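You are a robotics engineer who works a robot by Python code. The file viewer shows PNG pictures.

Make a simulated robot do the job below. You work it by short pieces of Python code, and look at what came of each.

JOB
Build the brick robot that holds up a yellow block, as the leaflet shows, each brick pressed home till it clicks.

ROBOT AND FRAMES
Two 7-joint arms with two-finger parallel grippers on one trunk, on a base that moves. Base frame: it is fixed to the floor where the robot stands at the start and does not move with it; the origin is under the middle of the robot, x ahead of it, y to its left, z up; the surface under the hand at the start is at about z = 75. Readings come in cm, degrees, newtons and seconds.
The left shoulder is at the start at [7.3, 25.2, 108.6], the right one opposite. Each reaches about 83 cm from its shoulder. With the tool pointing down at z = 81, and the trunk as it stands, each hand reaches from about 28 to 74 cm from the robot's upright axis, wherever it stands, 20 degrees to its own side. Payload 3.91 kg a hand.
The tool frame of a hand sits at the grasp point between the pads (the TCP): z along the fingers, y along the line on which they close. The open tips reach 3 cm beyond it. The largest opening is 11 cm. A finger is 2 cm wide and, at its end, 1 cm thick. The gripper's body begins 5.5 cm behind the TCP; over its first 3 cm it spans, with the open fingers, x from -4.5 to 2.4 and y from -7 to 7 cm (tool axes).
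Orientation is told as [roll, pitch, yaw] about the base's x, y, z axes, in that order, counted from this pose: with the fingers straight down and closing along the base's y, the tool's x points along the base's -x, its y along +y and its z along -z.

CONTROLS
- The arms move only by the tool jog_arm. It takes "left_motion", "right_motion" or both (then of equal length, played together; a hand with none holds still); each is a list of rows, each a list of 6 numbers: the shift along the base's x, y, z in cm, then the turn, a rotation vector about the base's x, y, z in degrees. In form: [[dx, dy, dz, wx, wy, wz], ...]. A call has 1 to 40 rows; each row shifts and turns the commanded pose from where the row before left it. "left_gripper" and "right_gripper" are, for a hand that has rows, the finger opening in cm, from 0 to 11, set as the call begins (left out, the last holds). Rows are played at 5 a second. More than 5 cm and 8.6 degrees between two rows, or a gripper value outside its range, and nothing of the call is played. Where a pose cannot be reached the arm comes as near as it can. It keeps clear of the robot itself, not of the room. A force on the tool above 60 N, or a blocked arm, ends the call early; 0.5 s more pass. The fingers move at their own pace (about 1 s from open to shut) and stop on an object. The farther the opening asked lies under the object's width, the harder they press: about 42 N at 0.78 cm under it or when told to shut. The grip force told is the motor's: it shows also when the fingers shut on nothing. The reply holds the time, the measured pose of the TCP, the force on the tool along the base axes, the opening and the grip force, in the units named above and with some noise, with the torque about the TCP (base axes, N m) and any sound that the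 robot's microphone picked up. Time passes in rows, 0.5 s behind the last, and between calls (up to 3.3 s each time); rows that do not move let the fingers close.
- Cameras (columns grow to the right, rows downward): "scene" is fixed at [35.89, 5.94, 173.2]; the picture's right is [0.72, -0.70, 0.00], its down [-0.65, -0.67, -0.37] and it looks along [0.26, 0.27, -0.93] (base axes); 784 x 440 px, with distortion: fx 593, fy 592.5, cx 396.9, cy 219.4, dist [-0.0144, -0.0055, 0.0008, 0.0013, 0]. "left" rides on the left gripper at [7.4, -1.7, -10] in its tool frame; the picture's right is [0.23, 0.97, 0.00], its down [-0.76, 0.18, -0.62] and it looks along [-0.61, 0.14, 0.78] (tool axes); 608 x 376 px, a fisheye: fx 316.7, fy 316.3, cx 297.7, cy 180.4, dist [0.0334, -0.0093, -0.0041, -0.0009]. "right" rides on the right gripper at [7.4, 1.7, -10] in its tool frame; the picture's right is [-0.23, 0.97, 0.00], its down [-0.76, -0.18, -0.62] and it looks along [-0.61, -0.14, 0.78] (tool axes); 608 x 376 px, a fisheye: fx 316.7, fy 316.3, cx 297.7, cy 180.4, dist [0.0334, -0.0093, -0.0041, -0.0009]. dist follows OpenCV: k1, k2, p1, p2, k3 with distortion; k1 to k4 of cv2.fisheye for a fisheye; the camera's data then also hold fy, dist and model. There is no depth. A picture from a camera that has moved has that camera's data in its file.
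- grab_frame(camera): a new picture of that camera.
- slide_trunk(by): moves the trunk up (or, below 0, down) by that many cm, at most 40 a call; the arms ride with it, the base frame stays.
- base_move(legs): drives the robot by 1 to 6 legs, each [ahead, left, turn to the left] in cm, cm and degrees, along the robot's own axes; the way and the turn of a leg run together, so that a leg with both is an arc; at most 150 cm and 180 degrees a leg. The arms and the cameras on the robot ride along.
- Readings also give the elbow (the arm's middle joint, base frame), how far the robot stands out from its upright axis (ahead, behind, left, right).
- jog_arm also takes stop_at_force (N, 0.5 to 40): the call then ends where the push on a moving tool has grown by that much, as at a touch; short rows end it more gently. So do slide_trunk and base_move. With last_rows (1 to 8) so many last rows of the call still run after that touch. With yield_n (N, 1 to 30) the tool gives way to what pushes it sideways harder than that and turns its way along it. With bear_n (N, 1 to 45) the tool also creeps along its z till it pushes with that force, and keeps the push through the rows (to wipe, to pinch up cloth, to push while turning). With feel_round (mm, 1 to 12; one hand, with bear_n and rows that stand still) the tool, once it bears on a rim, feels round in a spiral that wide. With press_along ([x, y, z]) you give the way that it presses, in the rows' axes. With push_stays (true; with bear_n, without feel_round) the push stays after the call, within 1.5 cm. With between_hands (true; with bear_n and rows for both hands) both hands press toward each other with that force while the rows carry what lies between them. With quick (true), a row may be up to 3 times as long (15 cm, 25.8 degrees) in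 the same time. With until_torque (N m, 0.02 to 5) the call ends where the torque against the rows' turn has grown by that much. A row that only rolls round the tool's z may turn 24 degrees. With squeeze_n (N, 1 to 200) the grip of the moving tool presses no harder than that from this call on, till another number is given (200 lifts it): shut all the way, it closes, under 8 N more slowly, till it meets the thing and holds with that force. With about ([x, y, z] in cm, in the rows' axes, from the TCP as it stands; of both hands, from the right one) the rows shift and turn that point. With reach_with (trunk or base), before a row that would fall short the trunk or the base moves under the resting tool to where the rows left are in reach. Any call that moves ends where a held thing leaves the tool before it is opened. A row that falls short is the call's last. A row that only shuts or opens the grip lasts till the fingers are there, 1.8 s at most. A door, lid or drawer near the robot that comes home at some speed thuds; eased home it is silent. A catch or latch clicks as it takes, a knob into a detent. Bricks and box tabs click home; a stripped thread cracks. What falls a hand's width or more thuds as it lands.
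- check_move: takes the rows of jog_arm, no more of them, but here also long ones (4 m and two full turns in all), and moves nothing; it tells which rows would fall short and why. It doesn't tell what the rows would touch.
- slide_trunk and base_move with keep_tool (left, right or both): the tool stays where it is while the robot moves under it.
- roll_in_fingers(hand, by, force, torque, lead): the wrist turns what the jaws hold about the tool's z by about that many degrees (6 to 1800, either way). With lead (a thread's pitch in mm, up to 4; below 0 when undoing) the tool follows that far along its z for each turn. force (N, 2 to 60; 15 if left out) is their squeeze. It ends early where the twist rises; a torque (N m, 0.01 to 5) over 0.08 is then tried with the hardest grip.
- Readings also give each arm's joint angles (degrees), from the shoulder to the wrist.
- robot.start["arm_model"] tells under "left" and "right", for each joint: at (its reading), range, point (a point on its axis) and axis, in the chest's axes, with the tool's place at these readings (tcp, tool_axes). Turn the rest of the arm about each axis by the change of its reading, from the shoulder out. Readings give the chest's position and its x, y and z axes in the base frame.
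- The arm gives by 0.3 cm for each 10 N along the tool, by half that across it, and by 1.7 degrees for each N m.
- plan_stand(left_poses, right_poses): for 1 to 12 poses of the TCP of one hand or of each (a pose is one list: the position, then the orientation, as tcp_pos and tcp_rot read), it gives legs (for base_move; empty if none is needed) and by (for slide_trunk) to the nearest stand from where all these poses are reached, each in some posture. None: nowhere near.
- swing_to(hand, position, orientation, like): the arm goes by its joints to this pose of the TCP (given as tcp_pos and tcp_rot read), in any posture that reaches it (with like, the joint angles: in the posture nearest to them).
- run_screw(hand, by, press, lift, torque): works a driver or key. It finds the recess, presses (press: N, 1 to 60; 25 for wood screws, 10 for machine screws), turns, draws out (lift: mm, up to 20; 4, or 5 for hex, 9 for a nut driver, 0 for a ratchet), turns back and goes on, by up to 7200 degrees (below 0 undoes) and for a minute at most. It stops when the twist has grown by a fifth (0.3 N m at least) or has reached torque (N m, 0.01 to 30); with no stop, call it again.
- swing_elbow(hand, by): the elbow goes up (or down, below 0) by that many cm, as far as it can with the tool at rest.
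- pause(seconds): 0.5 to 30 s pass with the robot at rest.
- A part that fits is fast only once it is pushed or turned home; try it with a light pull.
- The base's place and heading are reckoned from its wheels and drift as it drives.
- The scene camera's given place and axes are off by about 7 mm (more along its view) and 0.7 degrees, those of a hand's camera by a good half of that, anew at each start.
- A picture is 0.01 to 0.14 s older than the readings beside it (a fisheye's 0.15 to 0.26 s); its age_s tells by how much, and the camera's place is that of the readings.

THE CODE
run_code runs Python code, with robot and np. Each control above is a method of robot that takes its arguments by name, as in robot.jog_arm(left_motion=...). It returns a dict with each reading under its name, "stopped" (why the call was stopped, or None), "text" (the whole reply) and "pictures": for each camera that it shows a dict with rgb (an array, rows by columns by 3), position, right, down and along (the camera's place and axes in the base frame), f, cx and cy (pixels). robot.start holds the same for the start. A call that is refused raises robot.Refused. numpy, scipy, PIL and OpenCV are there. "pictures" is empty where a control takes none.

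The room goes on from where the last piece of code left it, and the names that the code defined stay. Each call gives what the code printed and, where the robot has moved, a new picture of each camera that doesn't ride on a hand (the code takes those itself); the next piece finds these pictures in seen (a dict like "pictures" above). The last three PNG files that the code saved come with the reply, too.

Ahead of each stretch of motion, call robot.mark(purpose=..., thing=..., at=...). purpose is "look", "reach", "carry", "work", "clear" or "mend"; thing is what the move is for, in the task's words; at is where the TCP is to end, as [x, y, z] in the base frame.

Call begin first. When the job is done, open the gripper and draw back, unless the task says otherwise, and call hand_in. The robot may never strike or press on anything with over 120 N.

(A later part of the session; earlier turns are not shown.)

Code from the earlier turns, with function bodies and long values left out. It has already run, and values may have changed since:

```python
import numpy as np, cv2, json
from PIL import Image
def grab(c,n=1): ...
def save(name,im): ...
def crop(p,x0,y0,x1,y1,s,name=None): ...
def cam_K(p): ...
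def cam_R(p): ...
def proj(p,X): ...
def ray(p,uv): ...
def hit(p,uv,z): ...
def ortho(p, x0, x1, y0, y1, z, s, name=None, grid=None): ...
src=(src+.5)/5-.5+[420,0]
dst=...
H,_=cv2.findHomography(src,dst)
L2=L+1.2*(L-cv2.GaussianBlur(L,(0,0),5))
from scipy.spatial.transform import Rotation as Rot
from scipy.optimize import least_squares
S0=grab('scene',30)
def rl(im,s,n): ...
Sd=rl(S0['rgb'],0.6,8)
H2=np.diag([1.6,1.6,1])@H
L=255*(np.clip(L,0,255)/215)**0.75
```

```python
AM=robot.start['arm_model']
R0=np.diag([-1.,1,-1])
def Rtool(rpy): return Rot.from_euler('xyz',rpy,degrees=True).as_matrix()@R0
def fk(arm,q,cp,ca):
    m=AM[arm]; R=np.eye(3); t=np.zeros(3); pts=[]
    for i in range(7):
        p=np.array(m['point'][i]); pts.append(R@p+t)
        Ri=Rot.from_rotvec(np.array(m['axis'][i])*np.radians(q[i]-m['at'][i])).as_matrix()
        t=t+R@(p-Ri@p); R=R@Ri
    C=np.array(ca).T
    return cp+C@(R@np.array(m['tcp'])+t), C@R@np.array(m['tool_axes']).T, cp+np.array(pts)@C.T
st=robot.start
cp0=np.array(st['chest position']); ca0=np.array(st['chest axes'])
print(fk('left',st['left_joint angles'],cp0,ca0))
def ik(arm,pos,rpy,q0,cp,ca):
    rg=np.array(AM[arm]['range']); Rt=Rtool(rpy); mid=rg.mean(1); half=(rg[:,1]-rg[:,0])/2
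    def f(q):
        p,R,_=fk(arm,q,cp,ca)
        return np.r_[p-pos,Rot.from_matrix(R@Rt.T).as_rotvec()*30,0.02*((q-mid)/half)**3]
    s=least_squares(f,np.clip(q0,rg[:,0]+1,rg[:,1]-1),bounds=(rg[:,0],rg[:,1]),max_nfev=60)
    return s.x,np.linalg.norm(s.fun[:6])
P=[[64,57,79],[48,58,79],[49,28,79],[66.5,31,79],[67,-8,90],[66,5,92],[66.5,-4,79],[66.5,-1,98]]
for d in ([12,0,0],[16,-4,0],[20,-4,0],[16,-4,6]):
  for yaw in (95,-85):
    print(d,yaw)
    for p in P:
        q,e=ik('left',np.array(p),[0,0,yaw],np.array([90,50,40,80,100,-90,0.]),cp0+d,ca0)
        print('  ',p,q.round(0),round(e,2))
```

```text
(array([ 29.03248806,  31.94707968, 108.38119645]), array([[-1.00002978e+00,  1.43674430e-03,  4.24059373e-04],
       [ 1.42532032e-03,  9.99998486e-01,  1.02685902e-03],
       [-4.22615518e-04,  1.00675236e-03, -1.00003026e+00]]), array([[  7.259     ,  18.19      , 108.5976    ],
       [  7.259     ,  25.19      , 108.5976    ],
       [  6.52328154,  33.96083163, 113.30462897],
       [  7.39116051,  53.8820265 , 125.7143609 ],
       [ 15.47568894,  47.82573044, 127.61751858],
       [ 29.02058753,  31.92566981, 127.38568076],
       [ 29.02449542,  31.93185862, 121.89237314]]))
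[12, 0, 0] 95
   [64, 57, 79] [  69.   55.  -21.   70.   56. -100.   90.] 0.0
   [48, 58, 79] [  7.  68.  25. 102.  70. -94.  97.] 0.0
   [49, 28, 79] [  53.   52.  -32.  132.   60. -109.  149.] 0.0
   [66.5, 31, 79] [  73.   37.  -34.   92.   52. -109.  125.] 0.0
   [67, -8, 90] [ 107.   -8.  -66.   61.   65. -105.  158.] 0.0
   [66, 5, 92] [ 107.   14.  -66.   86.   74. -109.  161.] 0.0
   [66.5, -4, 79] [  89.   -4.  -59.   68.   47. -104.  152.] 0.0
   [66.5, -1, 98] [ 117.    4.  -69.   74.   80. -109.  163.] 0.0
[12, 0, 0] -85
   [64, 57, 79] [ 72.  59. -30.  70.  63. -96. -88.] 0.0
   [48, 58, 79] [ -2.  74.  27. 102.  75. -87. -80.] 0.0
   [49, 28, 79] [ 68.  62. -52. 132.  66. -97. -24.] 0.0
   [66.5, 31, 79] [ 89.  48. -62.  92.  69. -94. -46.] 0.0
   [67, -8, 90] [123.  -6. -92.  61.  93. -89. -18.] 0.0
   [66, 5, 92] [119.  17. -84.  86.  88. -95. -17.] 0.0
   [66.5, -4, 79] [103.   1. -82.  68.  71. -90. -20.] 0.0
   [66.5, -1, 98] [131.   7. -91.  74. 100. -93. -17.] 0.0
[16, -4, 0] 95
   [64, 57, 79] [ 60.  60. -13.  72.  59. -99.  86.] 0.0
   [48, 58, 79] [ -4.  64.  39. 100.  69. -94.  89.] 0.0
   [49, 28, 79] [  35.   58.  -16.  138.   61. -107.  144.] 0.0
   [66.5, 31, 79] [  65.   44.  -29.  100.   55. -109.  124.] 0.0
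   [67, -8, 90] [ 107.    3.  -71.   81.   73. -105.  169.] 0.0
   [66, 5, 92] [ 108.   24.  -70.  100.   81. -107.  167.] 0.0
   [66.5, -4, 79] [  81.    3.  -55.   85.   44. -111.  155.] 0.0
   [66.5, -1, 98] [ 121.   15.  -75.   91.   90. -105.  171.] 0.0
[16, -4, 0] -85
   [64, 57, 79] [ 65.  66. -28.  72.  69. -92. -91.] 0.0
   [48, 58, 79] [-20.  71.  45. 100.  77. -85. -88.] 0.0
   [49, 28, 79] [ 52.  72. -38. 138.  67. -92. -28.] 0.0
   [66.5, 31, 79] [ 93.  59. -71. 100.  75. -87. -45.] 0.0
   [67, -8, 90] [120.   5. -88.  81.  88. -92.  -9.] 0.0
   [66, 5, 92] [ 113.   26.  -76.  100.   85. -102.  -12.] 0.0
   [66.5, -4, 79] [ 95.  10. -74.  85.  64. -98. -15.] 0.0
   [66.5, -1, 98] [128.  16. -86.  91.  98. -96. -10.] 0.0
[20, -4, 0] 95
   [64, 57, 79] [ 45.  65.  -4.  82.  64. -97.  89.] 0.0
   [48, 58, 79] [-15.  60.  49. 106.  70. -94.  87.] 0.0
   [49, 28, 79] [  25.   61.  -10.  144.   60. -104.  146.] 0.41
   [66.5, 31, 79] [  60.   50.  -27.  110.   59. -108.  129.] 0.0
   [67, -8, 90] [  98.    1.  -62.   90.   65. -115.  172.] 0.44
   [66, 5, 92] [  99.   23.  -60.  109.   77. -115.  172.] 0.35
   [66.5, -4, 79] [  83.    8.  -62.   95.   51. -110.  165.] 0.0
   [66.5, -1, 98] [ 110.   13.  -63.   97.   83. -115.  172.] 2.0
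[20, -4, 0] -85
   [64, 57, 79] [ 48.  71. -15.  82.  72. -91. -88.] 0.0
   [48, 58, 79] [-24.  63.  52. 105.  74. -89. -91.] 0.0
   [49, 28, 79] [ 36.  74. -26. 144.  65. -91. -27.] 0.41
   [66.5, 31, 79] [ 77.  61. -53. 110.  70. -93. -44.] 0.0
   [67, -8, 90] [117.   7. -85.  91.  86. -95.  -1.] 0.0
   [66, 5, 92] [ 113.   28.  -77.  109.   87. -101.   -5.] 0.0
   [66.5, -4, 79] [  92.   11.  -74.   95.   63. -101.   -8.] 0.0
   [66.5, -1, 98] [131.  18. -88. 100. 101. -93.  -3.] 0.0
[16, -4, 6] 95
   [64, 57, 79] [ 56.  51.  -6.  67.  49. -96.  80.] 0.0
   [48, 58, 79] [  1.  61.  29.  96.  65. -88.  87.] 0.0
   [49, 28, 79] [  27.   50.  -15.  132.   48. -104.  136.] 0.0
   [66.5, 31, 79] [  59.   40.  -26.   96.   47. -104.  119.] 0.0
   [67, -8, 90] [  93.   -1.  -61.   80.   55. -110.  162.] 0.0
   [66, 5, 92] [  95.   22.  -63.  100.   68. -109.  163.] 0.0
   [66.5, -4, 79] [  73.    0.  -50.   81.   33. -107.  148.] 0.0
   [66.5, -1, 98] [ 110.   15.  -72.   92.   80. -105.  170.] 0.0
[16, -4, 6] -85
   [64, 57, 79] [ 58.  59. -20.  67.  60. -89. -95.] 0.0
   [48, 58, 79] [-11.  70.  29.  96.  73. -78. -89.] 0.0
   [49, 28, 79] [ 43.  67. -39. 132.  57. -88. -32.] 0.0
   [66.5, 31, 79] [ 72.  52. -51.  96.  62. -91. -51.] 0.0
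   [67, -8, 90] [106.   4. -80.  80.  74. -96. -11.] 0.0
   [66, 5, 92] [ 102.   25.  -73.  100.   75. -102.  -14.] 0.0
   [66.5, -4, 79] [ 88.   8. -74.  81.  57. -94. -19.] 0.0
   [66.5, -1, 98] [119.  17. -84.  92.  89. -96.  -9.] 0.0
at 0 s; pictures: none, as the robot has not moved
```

```python
L0=grab('left',8); Rr0=grab('right',8)
print('foot',hit(L0,[(486,74),(585,150),(316,90)],3))
print('cabinet',hit(L0,[(60,27),(65,65)],0),hit(L0,[(60,27),(0,42)],60))
print('handle',hit(L0,[(98,52),(152,52)],65), hit(Rr0,[(237,17),(280,0)],65))
print('edge',hit(L0,[(100,68),(300,84),(450,122)],75))
print('stack',hit(Rr0,[(145,145)],75),hit(Rr0,[(122,185)],87))
ortho(Rr0,30,90,-60,45,75,12,'topR.png',5)
ortho(L0,-10,80,-70,130,0,6,'floorL.png',10)
```

```text
foot [[ 38.41302054 114.36172067   3.        ]
 [ 51.81267909 207.21906023   3.        ]
 [ 65.79909297  47.79985212   3.        ]]
cabinet [[ 5.50727002e+01 -6.54884262e+01 -1.42108547e-14]
 [ 7.28199958e+01 -6.41126514e+01  0.00000000e+00]] [[ 38.11657251 -16.88861552  60.        ]
 [ 41.75324591 -38.01078509  60.        ]]
handle [[41.37669013 -3.6643632  65.        ]
 [40.28744458  7.95730558 65.        ]] [[41.24055316 -2.96411319 65.        ]
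 [40.33442492  4.62365076 65.        ]]
edge [[40.33937103  2.95957443 75.        ]
 [37.85430598 34.51294813 75.        ]
 [37.65034674 59.83199491 75.        ]]
stack [ 55.61548793 -23.49767383  75.        ] [ 55.14038923 -22.00504846  87.        ]
at 0 s; pictures: topR.png, floorL.png
```

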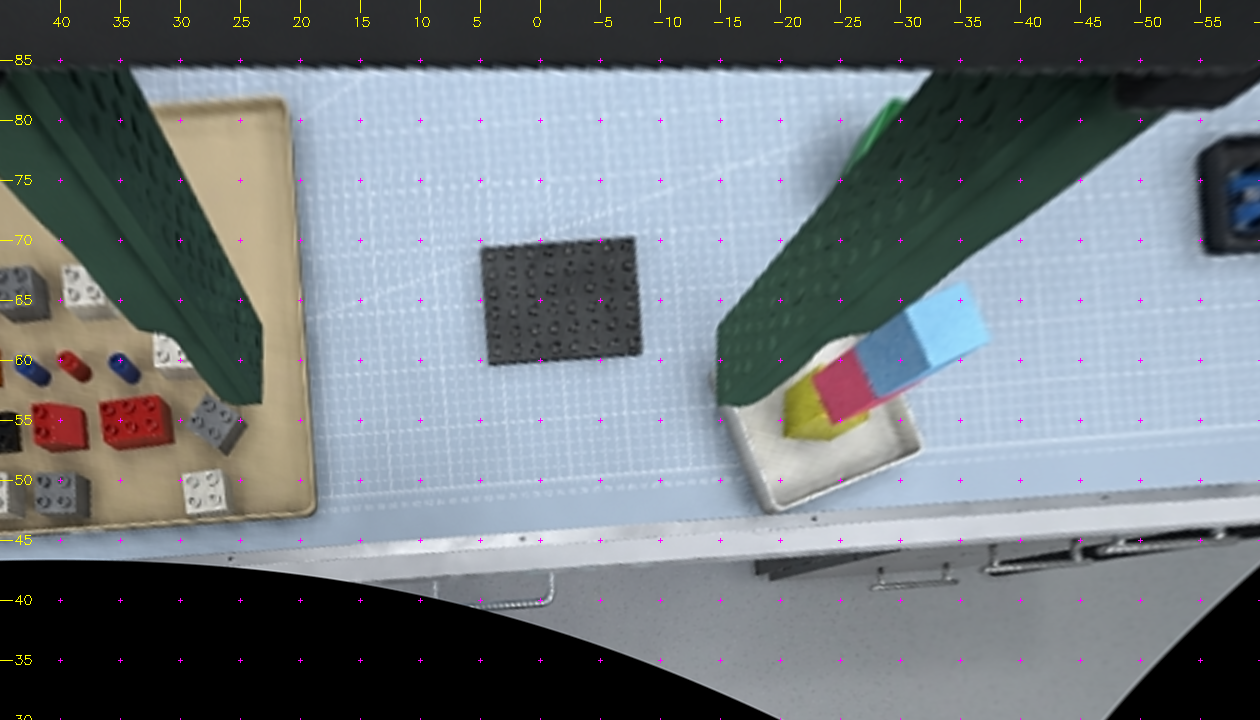

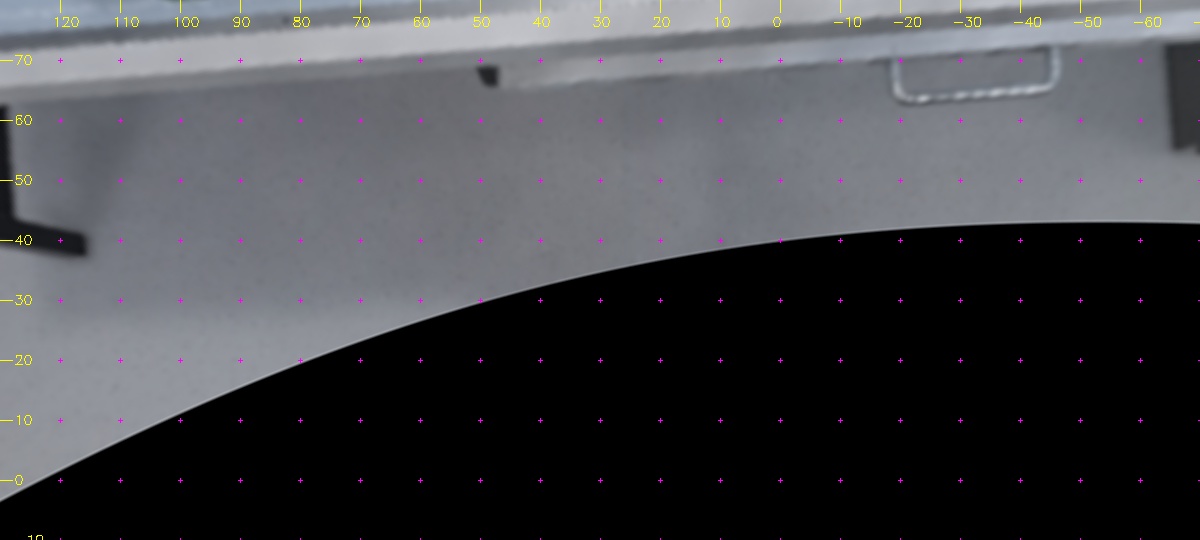

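```python
ST={'r':robot.start}
LOG=[]
def upd(r):
    if 'left_tcp_pos' in r: ST['r']=r
    return r
def pose(arm,r=None):
    r=r or ST['r']
    return np.array(r[arm+'_tcp_pos'],float), Rtool(r[arm+'_tcp_rot'])
def rpy_of(R): return Rot.from_matrix(R@R0).as_euler('xyz',degrees=True)
def brief(r,arm='left'):
    keys=['tcp_pos','tcp_rot','ft_force','torque','finger_gap','grip_force']
    s=f"t={r.get('time')} stop={r.get('stopped')} "+' '.join(f"{k}={r.get(arm+'_'+k)}" for k in keys)
    known=set(robot.start.keys())
    ex={k:v for k,v in r.items() if k not in known}
    print(s, ex if ex else '')
def blend(pts,rad):
    # polyline with rounded corners -> dense points
    pts=[np.array(p,float) for p in pts]; out=[pts[0]]
    for i in range(1,len(pts)-1):
        a,b,c=pts[i-1],pts[i],pts[i+1]
        la,lc=np.linalg.norm(b-a),np.linalg.norm(c-b)
        ra=min(rad,la*(0.5 if i>1 else 0.6)); rc=min(rad,lc*(0.5 if i<len(pts)-2 else 0.6))
        p0=b+(a-b)/max(la,1e-9)*ra; p2=b+(c-b)/max(lc,1e-9)*rc
        for t in np.linspace(0,1,12): out.append((1-t)**2*p0+2*t*(1-t)*b+t*t*p2)
    out.append(pts[-1]); return np.array(out)
def path_rows(p0,Ra,way,Rb,n=None,vmax=3.8,wmax=7.5,rad=4,rot_span=(0,1)):
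    D=blend([p0]+list(way),rad); s=np.r_[0,np.cumsum(np.linalg.norm(np.diff(D,axis=0),axis=1))]
    rv=Rot.from_matrix(Rb@Ra.T).as_rotvec(degrees=True)
    def prof(n):
        k=np.arange(n)+.5; v=np.minimum(1,np.minimum(k,n-k)/2.6); return np.r_[0,np.cumsum(v)]/v.sum()
    def make(n):
        u=prof(n); P=np.stack([np.interp(u*s[-1],s,D[:,i]) for i in range(3)],1)
        w=np.clip((u-rot_span[0])/(rot_span[1]-rot_span[0]),0,1)
        return np.c_[np.diff(P,axis=0),np.diff(w)[:,None]*rv]
    if n: return make(n)
    for n in range(2,41):
        rows=make(n)
        if np.linalg.norm(rows[:,:3],axis=1).max()<=vmax and np.linalg.norm(rows[:,3:],axis=1).max()<=wmax: break
    return rows
p,R=pose('right')
rows=path_rows(p,R,[[41,-18,106]],Rtool([0,0,58]))
print(len(rows),robot.check_move(right_motion=rows.tolist())['text'])
```

```text
11 every row is in reach
at 0 s; pictures: scene
```

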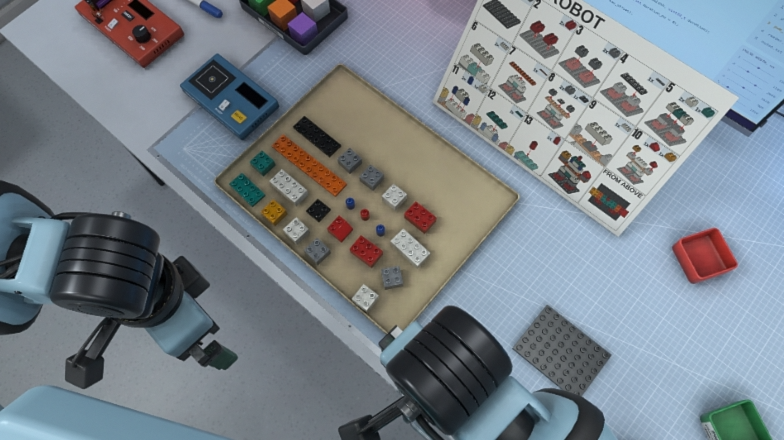

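```python
robot.mark(purpose='clear',thing='right hand, out of the way of the base plate',at=[41,-18,106])
r=upd(robot.jog_arm(right_motion=rows.tolist())); brief(r,'right'); print(r['text']); print(r['pictures'].keys())
R1=grab('right',6); crop(R1,0,0,608,376,2,'r1.png')
S1=grab('scene',12)
```

```text
t=2.7 stop=None tcp_pos=[40.86, -17.91, 105.96] tcp_rot=[-0.1, 0.0, 57.9] ft_force=[0.3, 0.1, -0.5] torque=[0.01, 0.0, 0.0] finger_gap=11.03 grip_force=0.0 {"right joints allow a turn about the tool's z of": [340.0, -10.0]}
time: 2.7
left_tcp_pos: [29.09, 32.01, 108.41]
left_tcp_rot: [0.0, 0.0, 0.0]
left_ft_force: [0.3, -0.5, 0.0]
left_torque: [0.01, 0.0, 0.01]
left_finger_gap: 11.0
left_grip_force: 0.0
left_joint angles: [39.6, 118.5, 22.6, 136.2, 132.0, -89.4, 49.5]
left_elbow: [7.5, 54.13, 125.55]
right_tcp_pos: [40.86, -17.91, 105.96]
right_tcp_rot: [-0.1, 0.0, 57.9]
right_ft_force: [0.3, 0.1, -0.5]
right_torque: [0.01, 0.0, 0.0]
right_finger_gap: 11.03
right_grip_force: 0.0
right_joint angles: [134.3, 43.6, -75.2, 118.2, -69.3, 106.0, -159.0]
right_elbow: [32.59, -46.03, 115.55]
right joints allow a turn about the tool's z of: [340.0, -10.0]
trunk travel left (down, up): [-35.0, 16.4]
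robot x, y, heading: [0.13, -0.37, 0.1]
stands out: [47.4, 30.6, 61.8, 53.1]
chest position: [5.53, -0.01, 109.62]
chest axes: [[0.8595, 0.0, -0.5111], [0.0, 1.0, 0.0], [0.5111, 0.0, 0.8595]]
dict_keys([])
at 3 s; pictures: scene, r1.png
```

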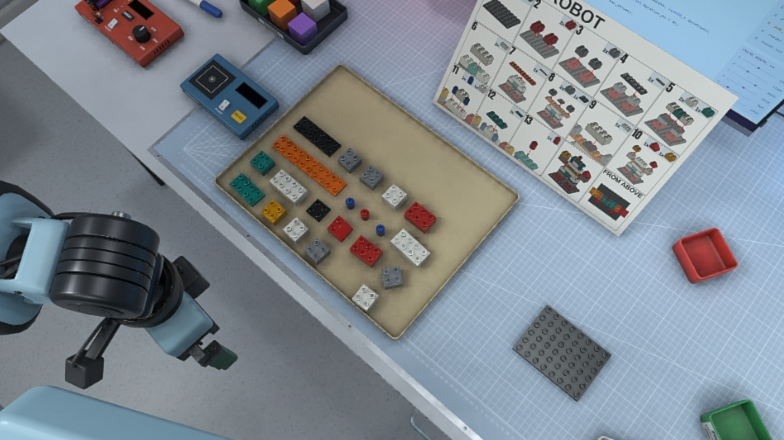

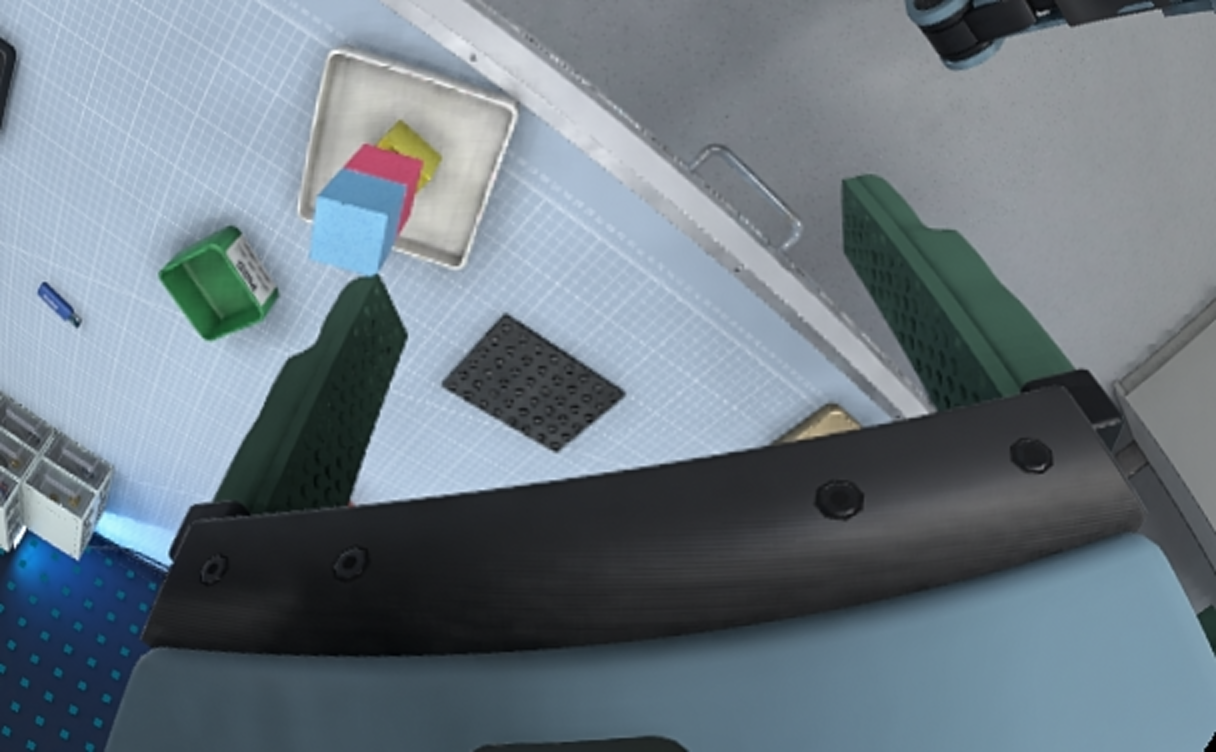

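```python
def tri(obs):
    A=np.zeros((3,3)); b=np.zeros(3)
    for p,uv in obs:
        d=ray(p,uv)[0]; M=np.eye(3)-np.outer(d,d); A+=M; b+=M@np.asarray(p['position'])
    X=np.linalg.solve(A,b); return X,[ (proj(p,X)-uv).round(1) for p,uv in obs]
for uv,y in (((453,6),-7),((478,34),7),((465,22),0),((520,16),5),((600,6),5)):
    d=ray(R1,uv)[0]; o=R1['position']; print(uv,o+d*(y-o[1])/d[1])
print('handle',tri([(R1,(358,73)),(L0,(98,52))]),tri([(R1,(400,113)),(L0,(152,52))]))
print('stack top',tri([(R1,(174,117)),(Rr0,(122,185))]))
print('plate',hit(R1,[(253,157),(221,192),(278,226),(312,197)],75.6))
```

```text
(453, 6) [24.33197809 -7.         76.46605718]
(478, 34) [18.62968739  7.         60.73430896]
(465, 22) [21.63691317  0.         67.76362502]
(520, 16) [12.35368263  5.         68.40662796]
(600, 6) [ 3.46577523  5.         80.02197815]
handle (array([41.16178393, -3.66802832, 65.05115576]), [array([-0.5,  1. ]), array([-0.2, -1. ])]) (array([40.27960498,  7.7882725 , 64.66337972]), [array([-0.3,  0.6]), array([-0.1, -0.7])])
stack top (array([ 55.40255708, -22.39619655,  86.60703562]), [array([ 0.1, -0.1]), array([0. , 0.1])])
plate [[60.10032158 -8.78533125 75.6       ]
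 [69.58900551 -8.11824782 75.6       ]
 [68.82938507  4.4670259  75.6       ]
 [59.38339209  3.69855614 75.6       ]]
at 3 s; pictures: none, as the robot has not moved
```

```python
robot.mark(purpose='reach',thing='bricks in the tray and the base plate',at=[41.1,29,108.4])
r=upd(robot.base_move(legs=[[12,-3,0]])); print(r['text'])
L1=grab('left',8); crop(L1,0,0,608,376,2,'l1.png')
R2=grab('right',6); crop(R2,0,0,608,376,2,'r1.png')
```

```text
time: 4.3
left_tcp_pos: [41.27, 28.99, 108.4]
left_tcp_rot: [-0.1, 0.0, -0.1]
left_ft_force: [0.1, 0.3, -0.1]
left_torque: [0.0, 0.02, -0.01]
left_finger_gap: 11.0
left_grip_force: 0.0
left_joint angles: [39.6, 118.5, 22.6, 136.2, 132.0, -89.4, 49.5]
left_elbow: [19.77, 51.12, 125.89]
right_tcp_pos: [53.02, -20.98, 105.98]
right_tcp_rot: [0.0, 0.1, 57.6]
right_ft_force: [1.1, 0.3, -0.1]
right_torque: [0.03, -0.02, -0.01]
right_finger_gap: 11.03
right_grip_force: 0.0
right_joint angles: [134.3, 43.5, -75.3, 118.1, -69.3, 106.0, -158.9]
right_elbow: [44.4, -49.0, 115.45]
trunk travel left (down, up): [-35.0, 16.4]
robot x, y, heading: [12.2, -2.8, -0.2]
stands out: [47.5, 30.6, 61.8, 53.0]
chest position: [17.77, -3.07, 109.57]
chest axes: [[0.8591, -0.0028, -0.5119], [0.0034, 1.0, 0.0002], [0.5119, -0.0019, 0.8591]]
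at 4 s; pictures: scene, l1.png, r1.png
```

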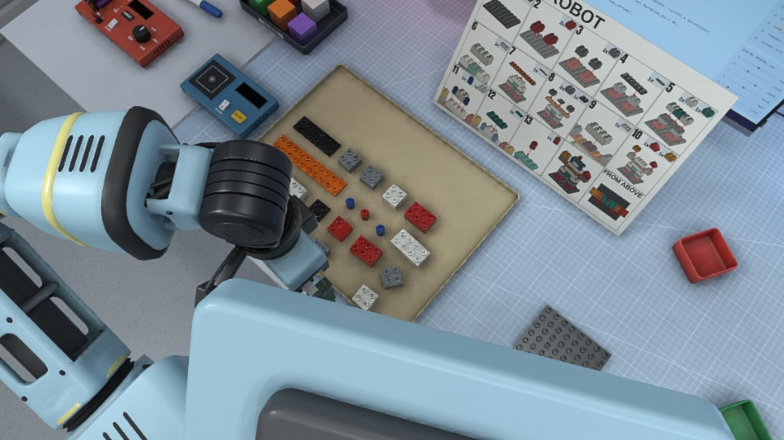

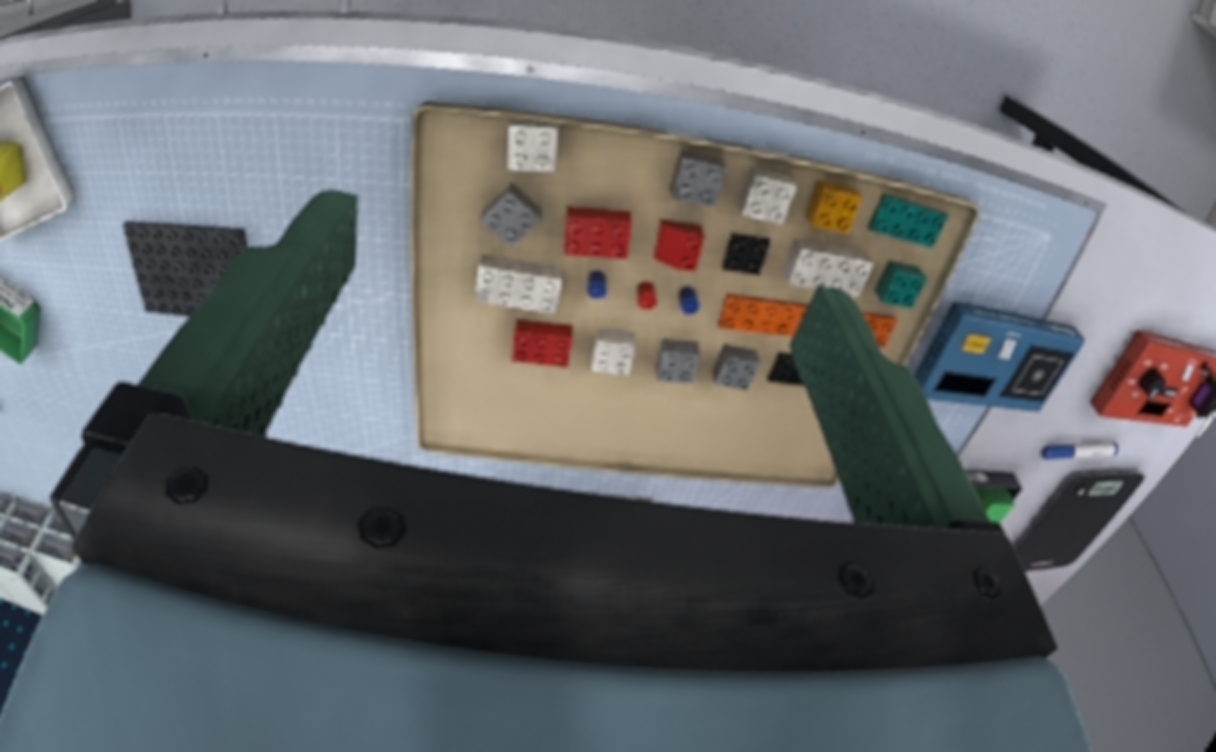

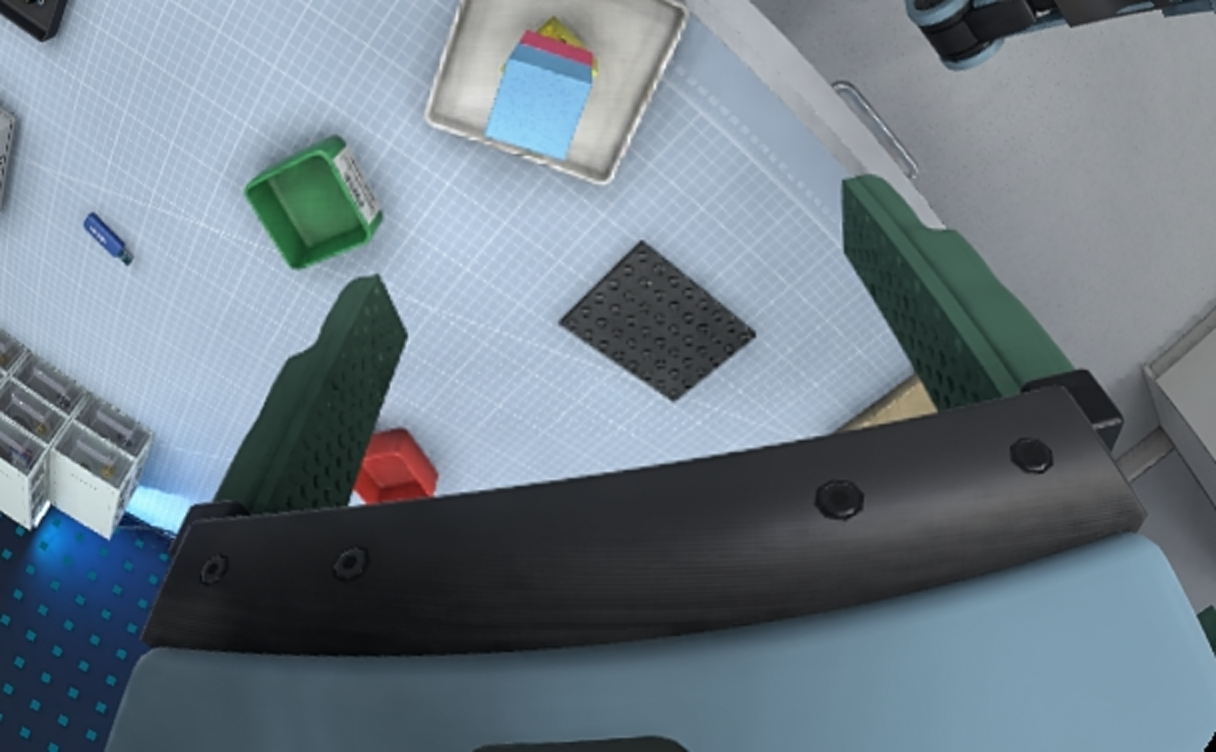

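```python
ortho(L1,42,72,17,65,77.2,28,'top.png',2)
ortho(S1,42,72,17,65,77.2,28,'top2.png',2)
```

```text
at 4 s; pictures: top.png, top2.png
```

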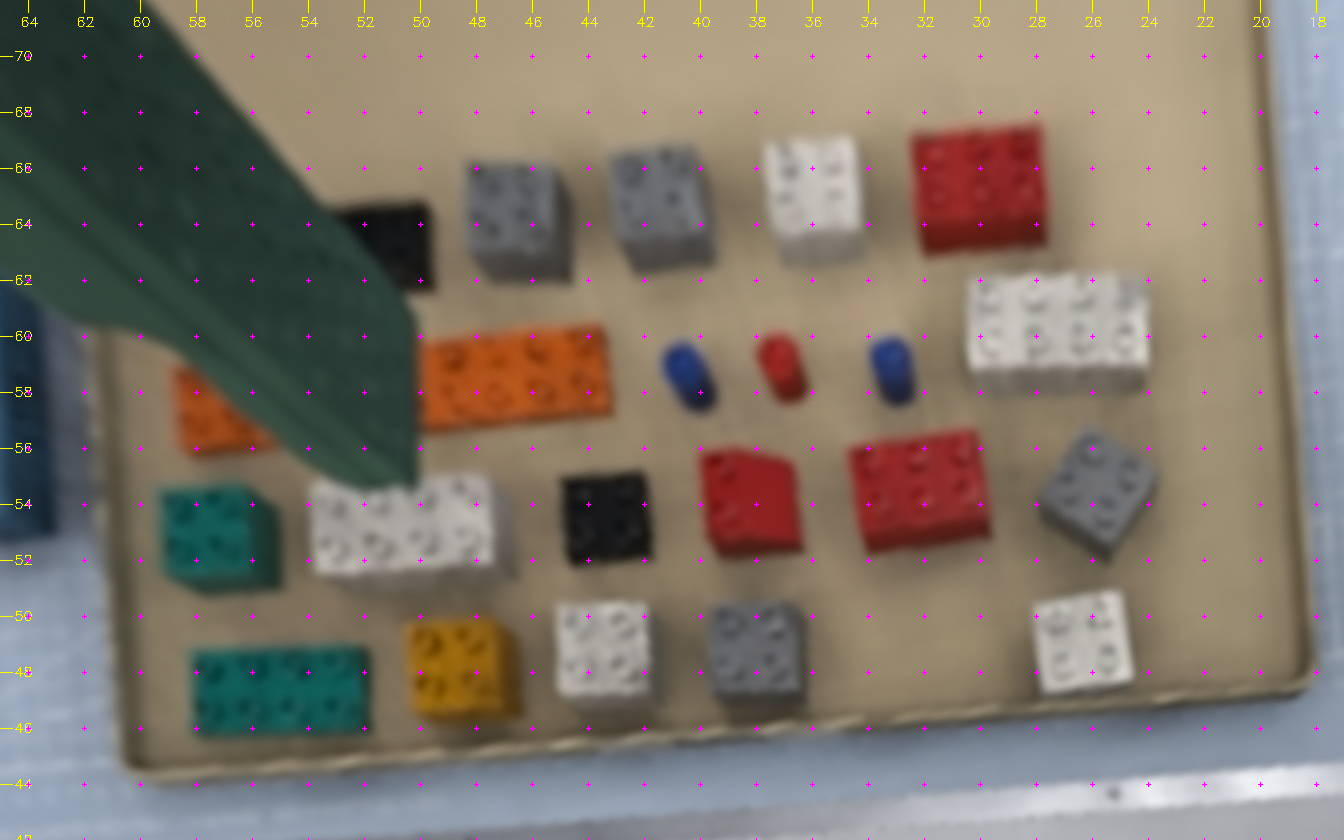

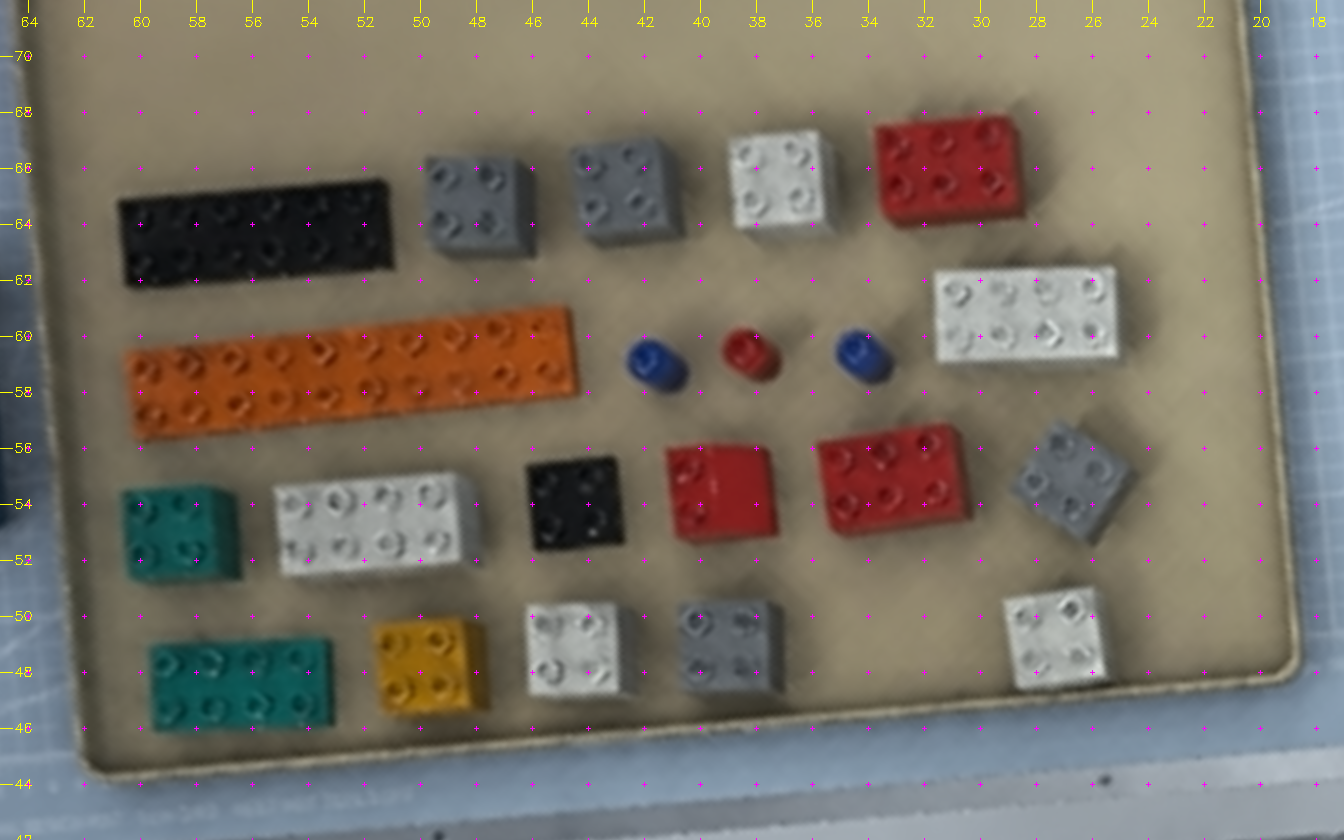

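```python
def go(way,rpy=None,grip=None,arm='left',check=True,**kw):
    p,R=pose(arm)
    pk={k:kw.pop(k) for k in ('vmax','wmax','rad','rot_span','n') if k in kw}
    Rb=R if rpy is None else Rtool(rpy)
    rows=path_rows(p,R,way,Rb,**pk)
    if check:
        t=robot.check_move(**{arm+'_motion':rows.tolist()})['text']
        if 'every row is in reach' not in t: print('CHECK:',t); raise RuntimeError('not in reach')
    a={arm+'_motion':rows.tolist()}
    if grip is not None: a[arm+'_gripper']=grip
    r=upd(robot.jog_arm(**a,**kw)); brief(r,arm); return r
robot.mark(purpose='reach',thing='first red 2x3 brick (foot)',at=[54.7,32.2,78.9])
r=go([[54.7,32.2,97],[54.7,32.2,85]],[0,0,-81],grip=4.4,rad=8)
print(r['left_joint angles'],r['chest position'])
L2=grab('left',8); crop(L2,0,0,608,376,2.5,'l1.png')
print({k:v for k,v in L2.items() if k!='rgb'})
```

```text
t=7.6 stop=None tcp_pos=[54.69, 32.08, 85.05] tcp_rot=[-0.1, 0.2, -81.0] ft_force=[0.5, 0.5, 0.4] torque=[0.01, -0.01, -0.01] finger_gap=4.46 grip_force=0.0 {"left joints allow a turn about the tool's z of": [140.0, -210.0]}
[-15.3, 121.8, 25.9, 120.7, 97.9, -58.7, -33.1] [17.72, -3.06, 109.58]
{'position': array([52.05, 39.36, 94.93]), 'right': array([ 0.927 ,  0.3751, -0.0013]), 'down': array([ 0.2943, -0.7252,  0.6224]), 'along': array([ 0.2326, -0.5773, -0.7827]), 'f': 316.7, 'cx': 297.7, 'cy': 180.4, 'fy': 316.3, 'dist': array([ 0.0334, -0.0093, -0.0041, -0.0009]), 'model': 'fisheye', 'age_s': 0.184}
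at 8 s; pictures: scene, l1.png
```

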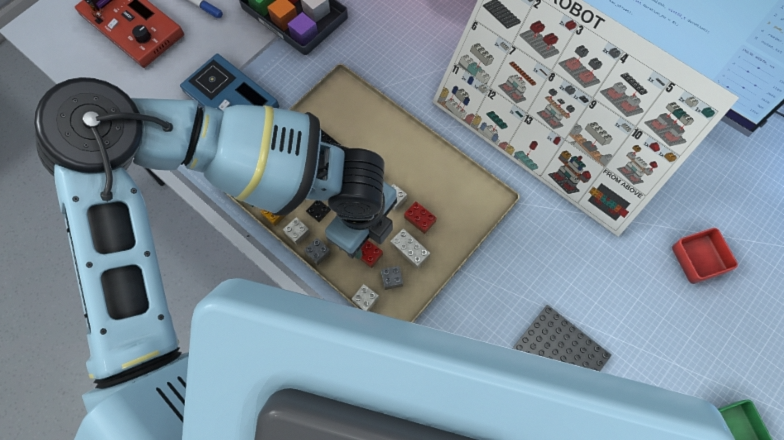

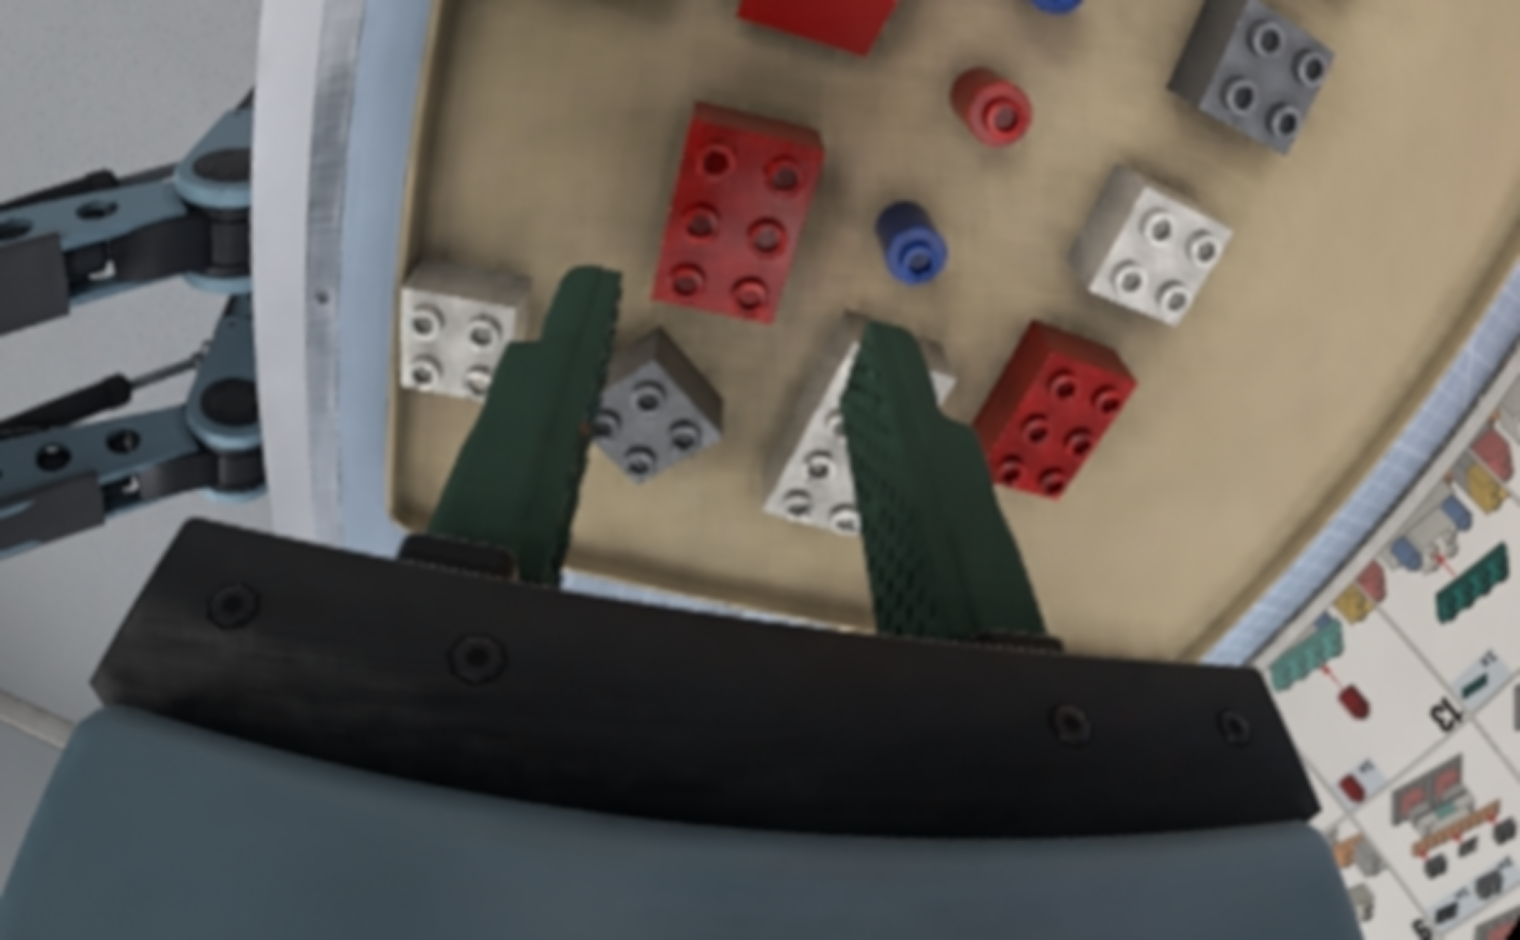

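```python
from scipy.ndimage import map_coordinates, gaussian_filter
PITCH=1.6; HB=1.92; HP=0.64; GAP=0.01; RS=0.47; HS=0.42
def Rz(d): return Rot.from_euler('z',d,degrees=True).as_matrix()
def part(na,nb,h,x,y,yaw,z=75.3,kind='box'): return dict(na=na,nb=nb,h=h,p=np.array([x,y,z],float),R=Rz(yaw),kind=kind)
def yaw_of(b): return np.degrees(np.arctan2(b['R'][1,0],b['R'][0,0]))
TR={ 'redA':part(2,3,HB,54.7,32.2,9),'redB':part(2,3,HB,65.9,30.1,5),
 'wh_b':part(2,2,HB,65.5,36.0,4),'gr_b1':part(2,2,HB,65.15,41.5,5),'gr_b2':part(2,2,HB,64.7,46.7,0),
 'blk26':part(2,6,HP,63.6,54.9,4,), 'orange':part(2,10,HP,58.7,51.7,6),
 'blue2':part(1,1,HB,58.95,40.5,0,kind='round'),'redr':part(1,1,HB,59.3,37.2,0,kind='round'),'blue1':part(1,1,HB,59.2,33.2,0,kind='round'),
 'w24a':part(2,4,HB,60.6,27.2,1),'teal':part(2,2,HB,53.0,57.7,2),'w24b':part(2,4,HB,53.2,50.6,4),'blk22':part(2,2,HP,53.9,43.7,5),
 'slope':part(2,2,HB,54.4,38.2,3,kind='slope'),'gr_d':part(2,2,HB,54.7,25.7,-37),
 'teal24':part(2,4,HP,47.5,55.4,2),'yellow':part(2,2,HB,48.2,48.8,4),'wh_f2':part(2,2,HB,48.85,43.5,2),'gr_f':part(2,2,HB,48.9,38.1,1),'wh_f1':part(2,2,HB,49.05,26.3,7)}
# nominal camera in tool frame
def tool_of(p,arm='left'):
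    s=-1 if arm=='left' else 1
    c=np.array([7.4,1.7*s,-10.]); al=-c/np.linalg.norm(c); ri=np.array([-s*1.7,7.4,0]); ri/=np.linalg.norm(ri); dn=np.cross(al,ri)
    Rc=np.array([ri,dn,al]) # tool->cam
    U,_,Vt=np.linalg.svd(cam_R(p).T@Rc); Rt=U@Vt
    return np.asarray(p['position'])-Rt@c,Rt
for i in range(4):
    r=robot.grab_frame(camera='left'); p=r['pictures']['left']; t,Rt=tool_of(p)
    print(p['position'],p['along'],t.round(3),rpy_of(Rt).round(2),r.get('left_tcp_pos'),r.get('left_tcp_rot'))
t,Rt=tool_of(robot.grab_frame(camera='left')['pictures']['left'])
print(Rtool([0,0,0]).T@(L0['position']-np.array(robot.start['left_tcp_pos'])), (cam_R(L0)@Rtool([0,0,0])).round(4))
```

```text
[52.05 39.36 94.93] [ 0.2326 -0.5773 -0.7827] [54.97  32.111 85.103] [  0.22  -1.27 -80.91] None None
[52.05 39.36 94.93] [ 0.2326 -0.5773 -0.7827] [54.97  32.111 85.103] [  0.22  -1.27 -80.91] None None
[52.05 39.36 94.93] [ 0.2326 -0.5773 -0.7827] [54.97  32.111 85.103] [  0.22  -1.27 -80.91] None None
[52.05 39.36 94.93] [ 0.2326 -0.5773 -0.7827] [54.97  32.111 85.103] [  0.22  -1.27 -80.91] None None
[  7.52  -1.53 -10.08] [[ 0.2249  0.9744  0.0015]
 [-0.7625  0.1769 -0.6223]
 [-0.6066  0.1389  0.7828]]
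at 8 s; pictures: none, as the robot has not moved
```

```python
data=[(L0,[29.10,32.01,108.405],[0,0,0]),(L1,[41.27,28.99,108.4],[-0.1,0,-0.1]),(L2,[54.69,32.08,85.05],[-0.1,0.2,-81.0]),
(Rr0,[42.6,7.01,108.95],[0,-0.1,0.1]),(R1,[40.86,-17.91,105.96],[-0.1,0,57.9]),(R2,[53.02,-20.98,105.98],[0,0.1,57.6])]
for p,t,rp in data:
    Rt=Rtool(rp); print((Rt.T@(p['position']-np.array(t))).round(3),(cam_R(p)@Rt).round(4).tolist())
r=ST['r']
print(fk('left',r['left_joint angles'],np.array(r['chest position']),np.array(r['chest axes']))[0])
print(robot.grab_frame(camera='left')['text'])
print([a for a in dir(robot) if not a.startswith('_')])
```

```text
[  7.51   -1.53  -10.075] [[0.2249, 0.9744, 0.0015], [-0.7625, 0.1769, -0.6223], [-0.6066, 0.1389, 0.7828]]
[ 7.217 -1.75  -9.977] [[0.2264, 0.9741, -0.0033], [-0.7618, 0.1749, -0.6237], [-0.6069, 0.1437, 0.7817]]
[ 7.638 -1.486 -9.851] [[0.2255, 0.9743, 0.0004], [-0.7601, 0.1761, -0.6254], [-0.6093, 0.1408, 0.7803]]
[  7.39    1.753 -10.003] [[-0.2295, 0.9733, 0.0004], [-0.7608, -0.1792, -0.6238], [-0.6071, -0.1435, 0.7817]]
[ 7.357  1.624 -9.973] [[-0.2278, 0.9737, -0.0005], [-0.7604, -0.1783, -0.6245], [-0.6082, -0.1418, 0.7809]]
[ 7.399  1.759 -9.877] [[-0.2253, 0.9743, -0.0004], [-0.7621, -0.1765, -0.6229], [-0.607, -0.1401, 0.7822]]
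[54.74041612 32.05147333 84.87301063]
taken
['Refused', 'start']
at 8 s; pictures: none, as the robot has not moved
```

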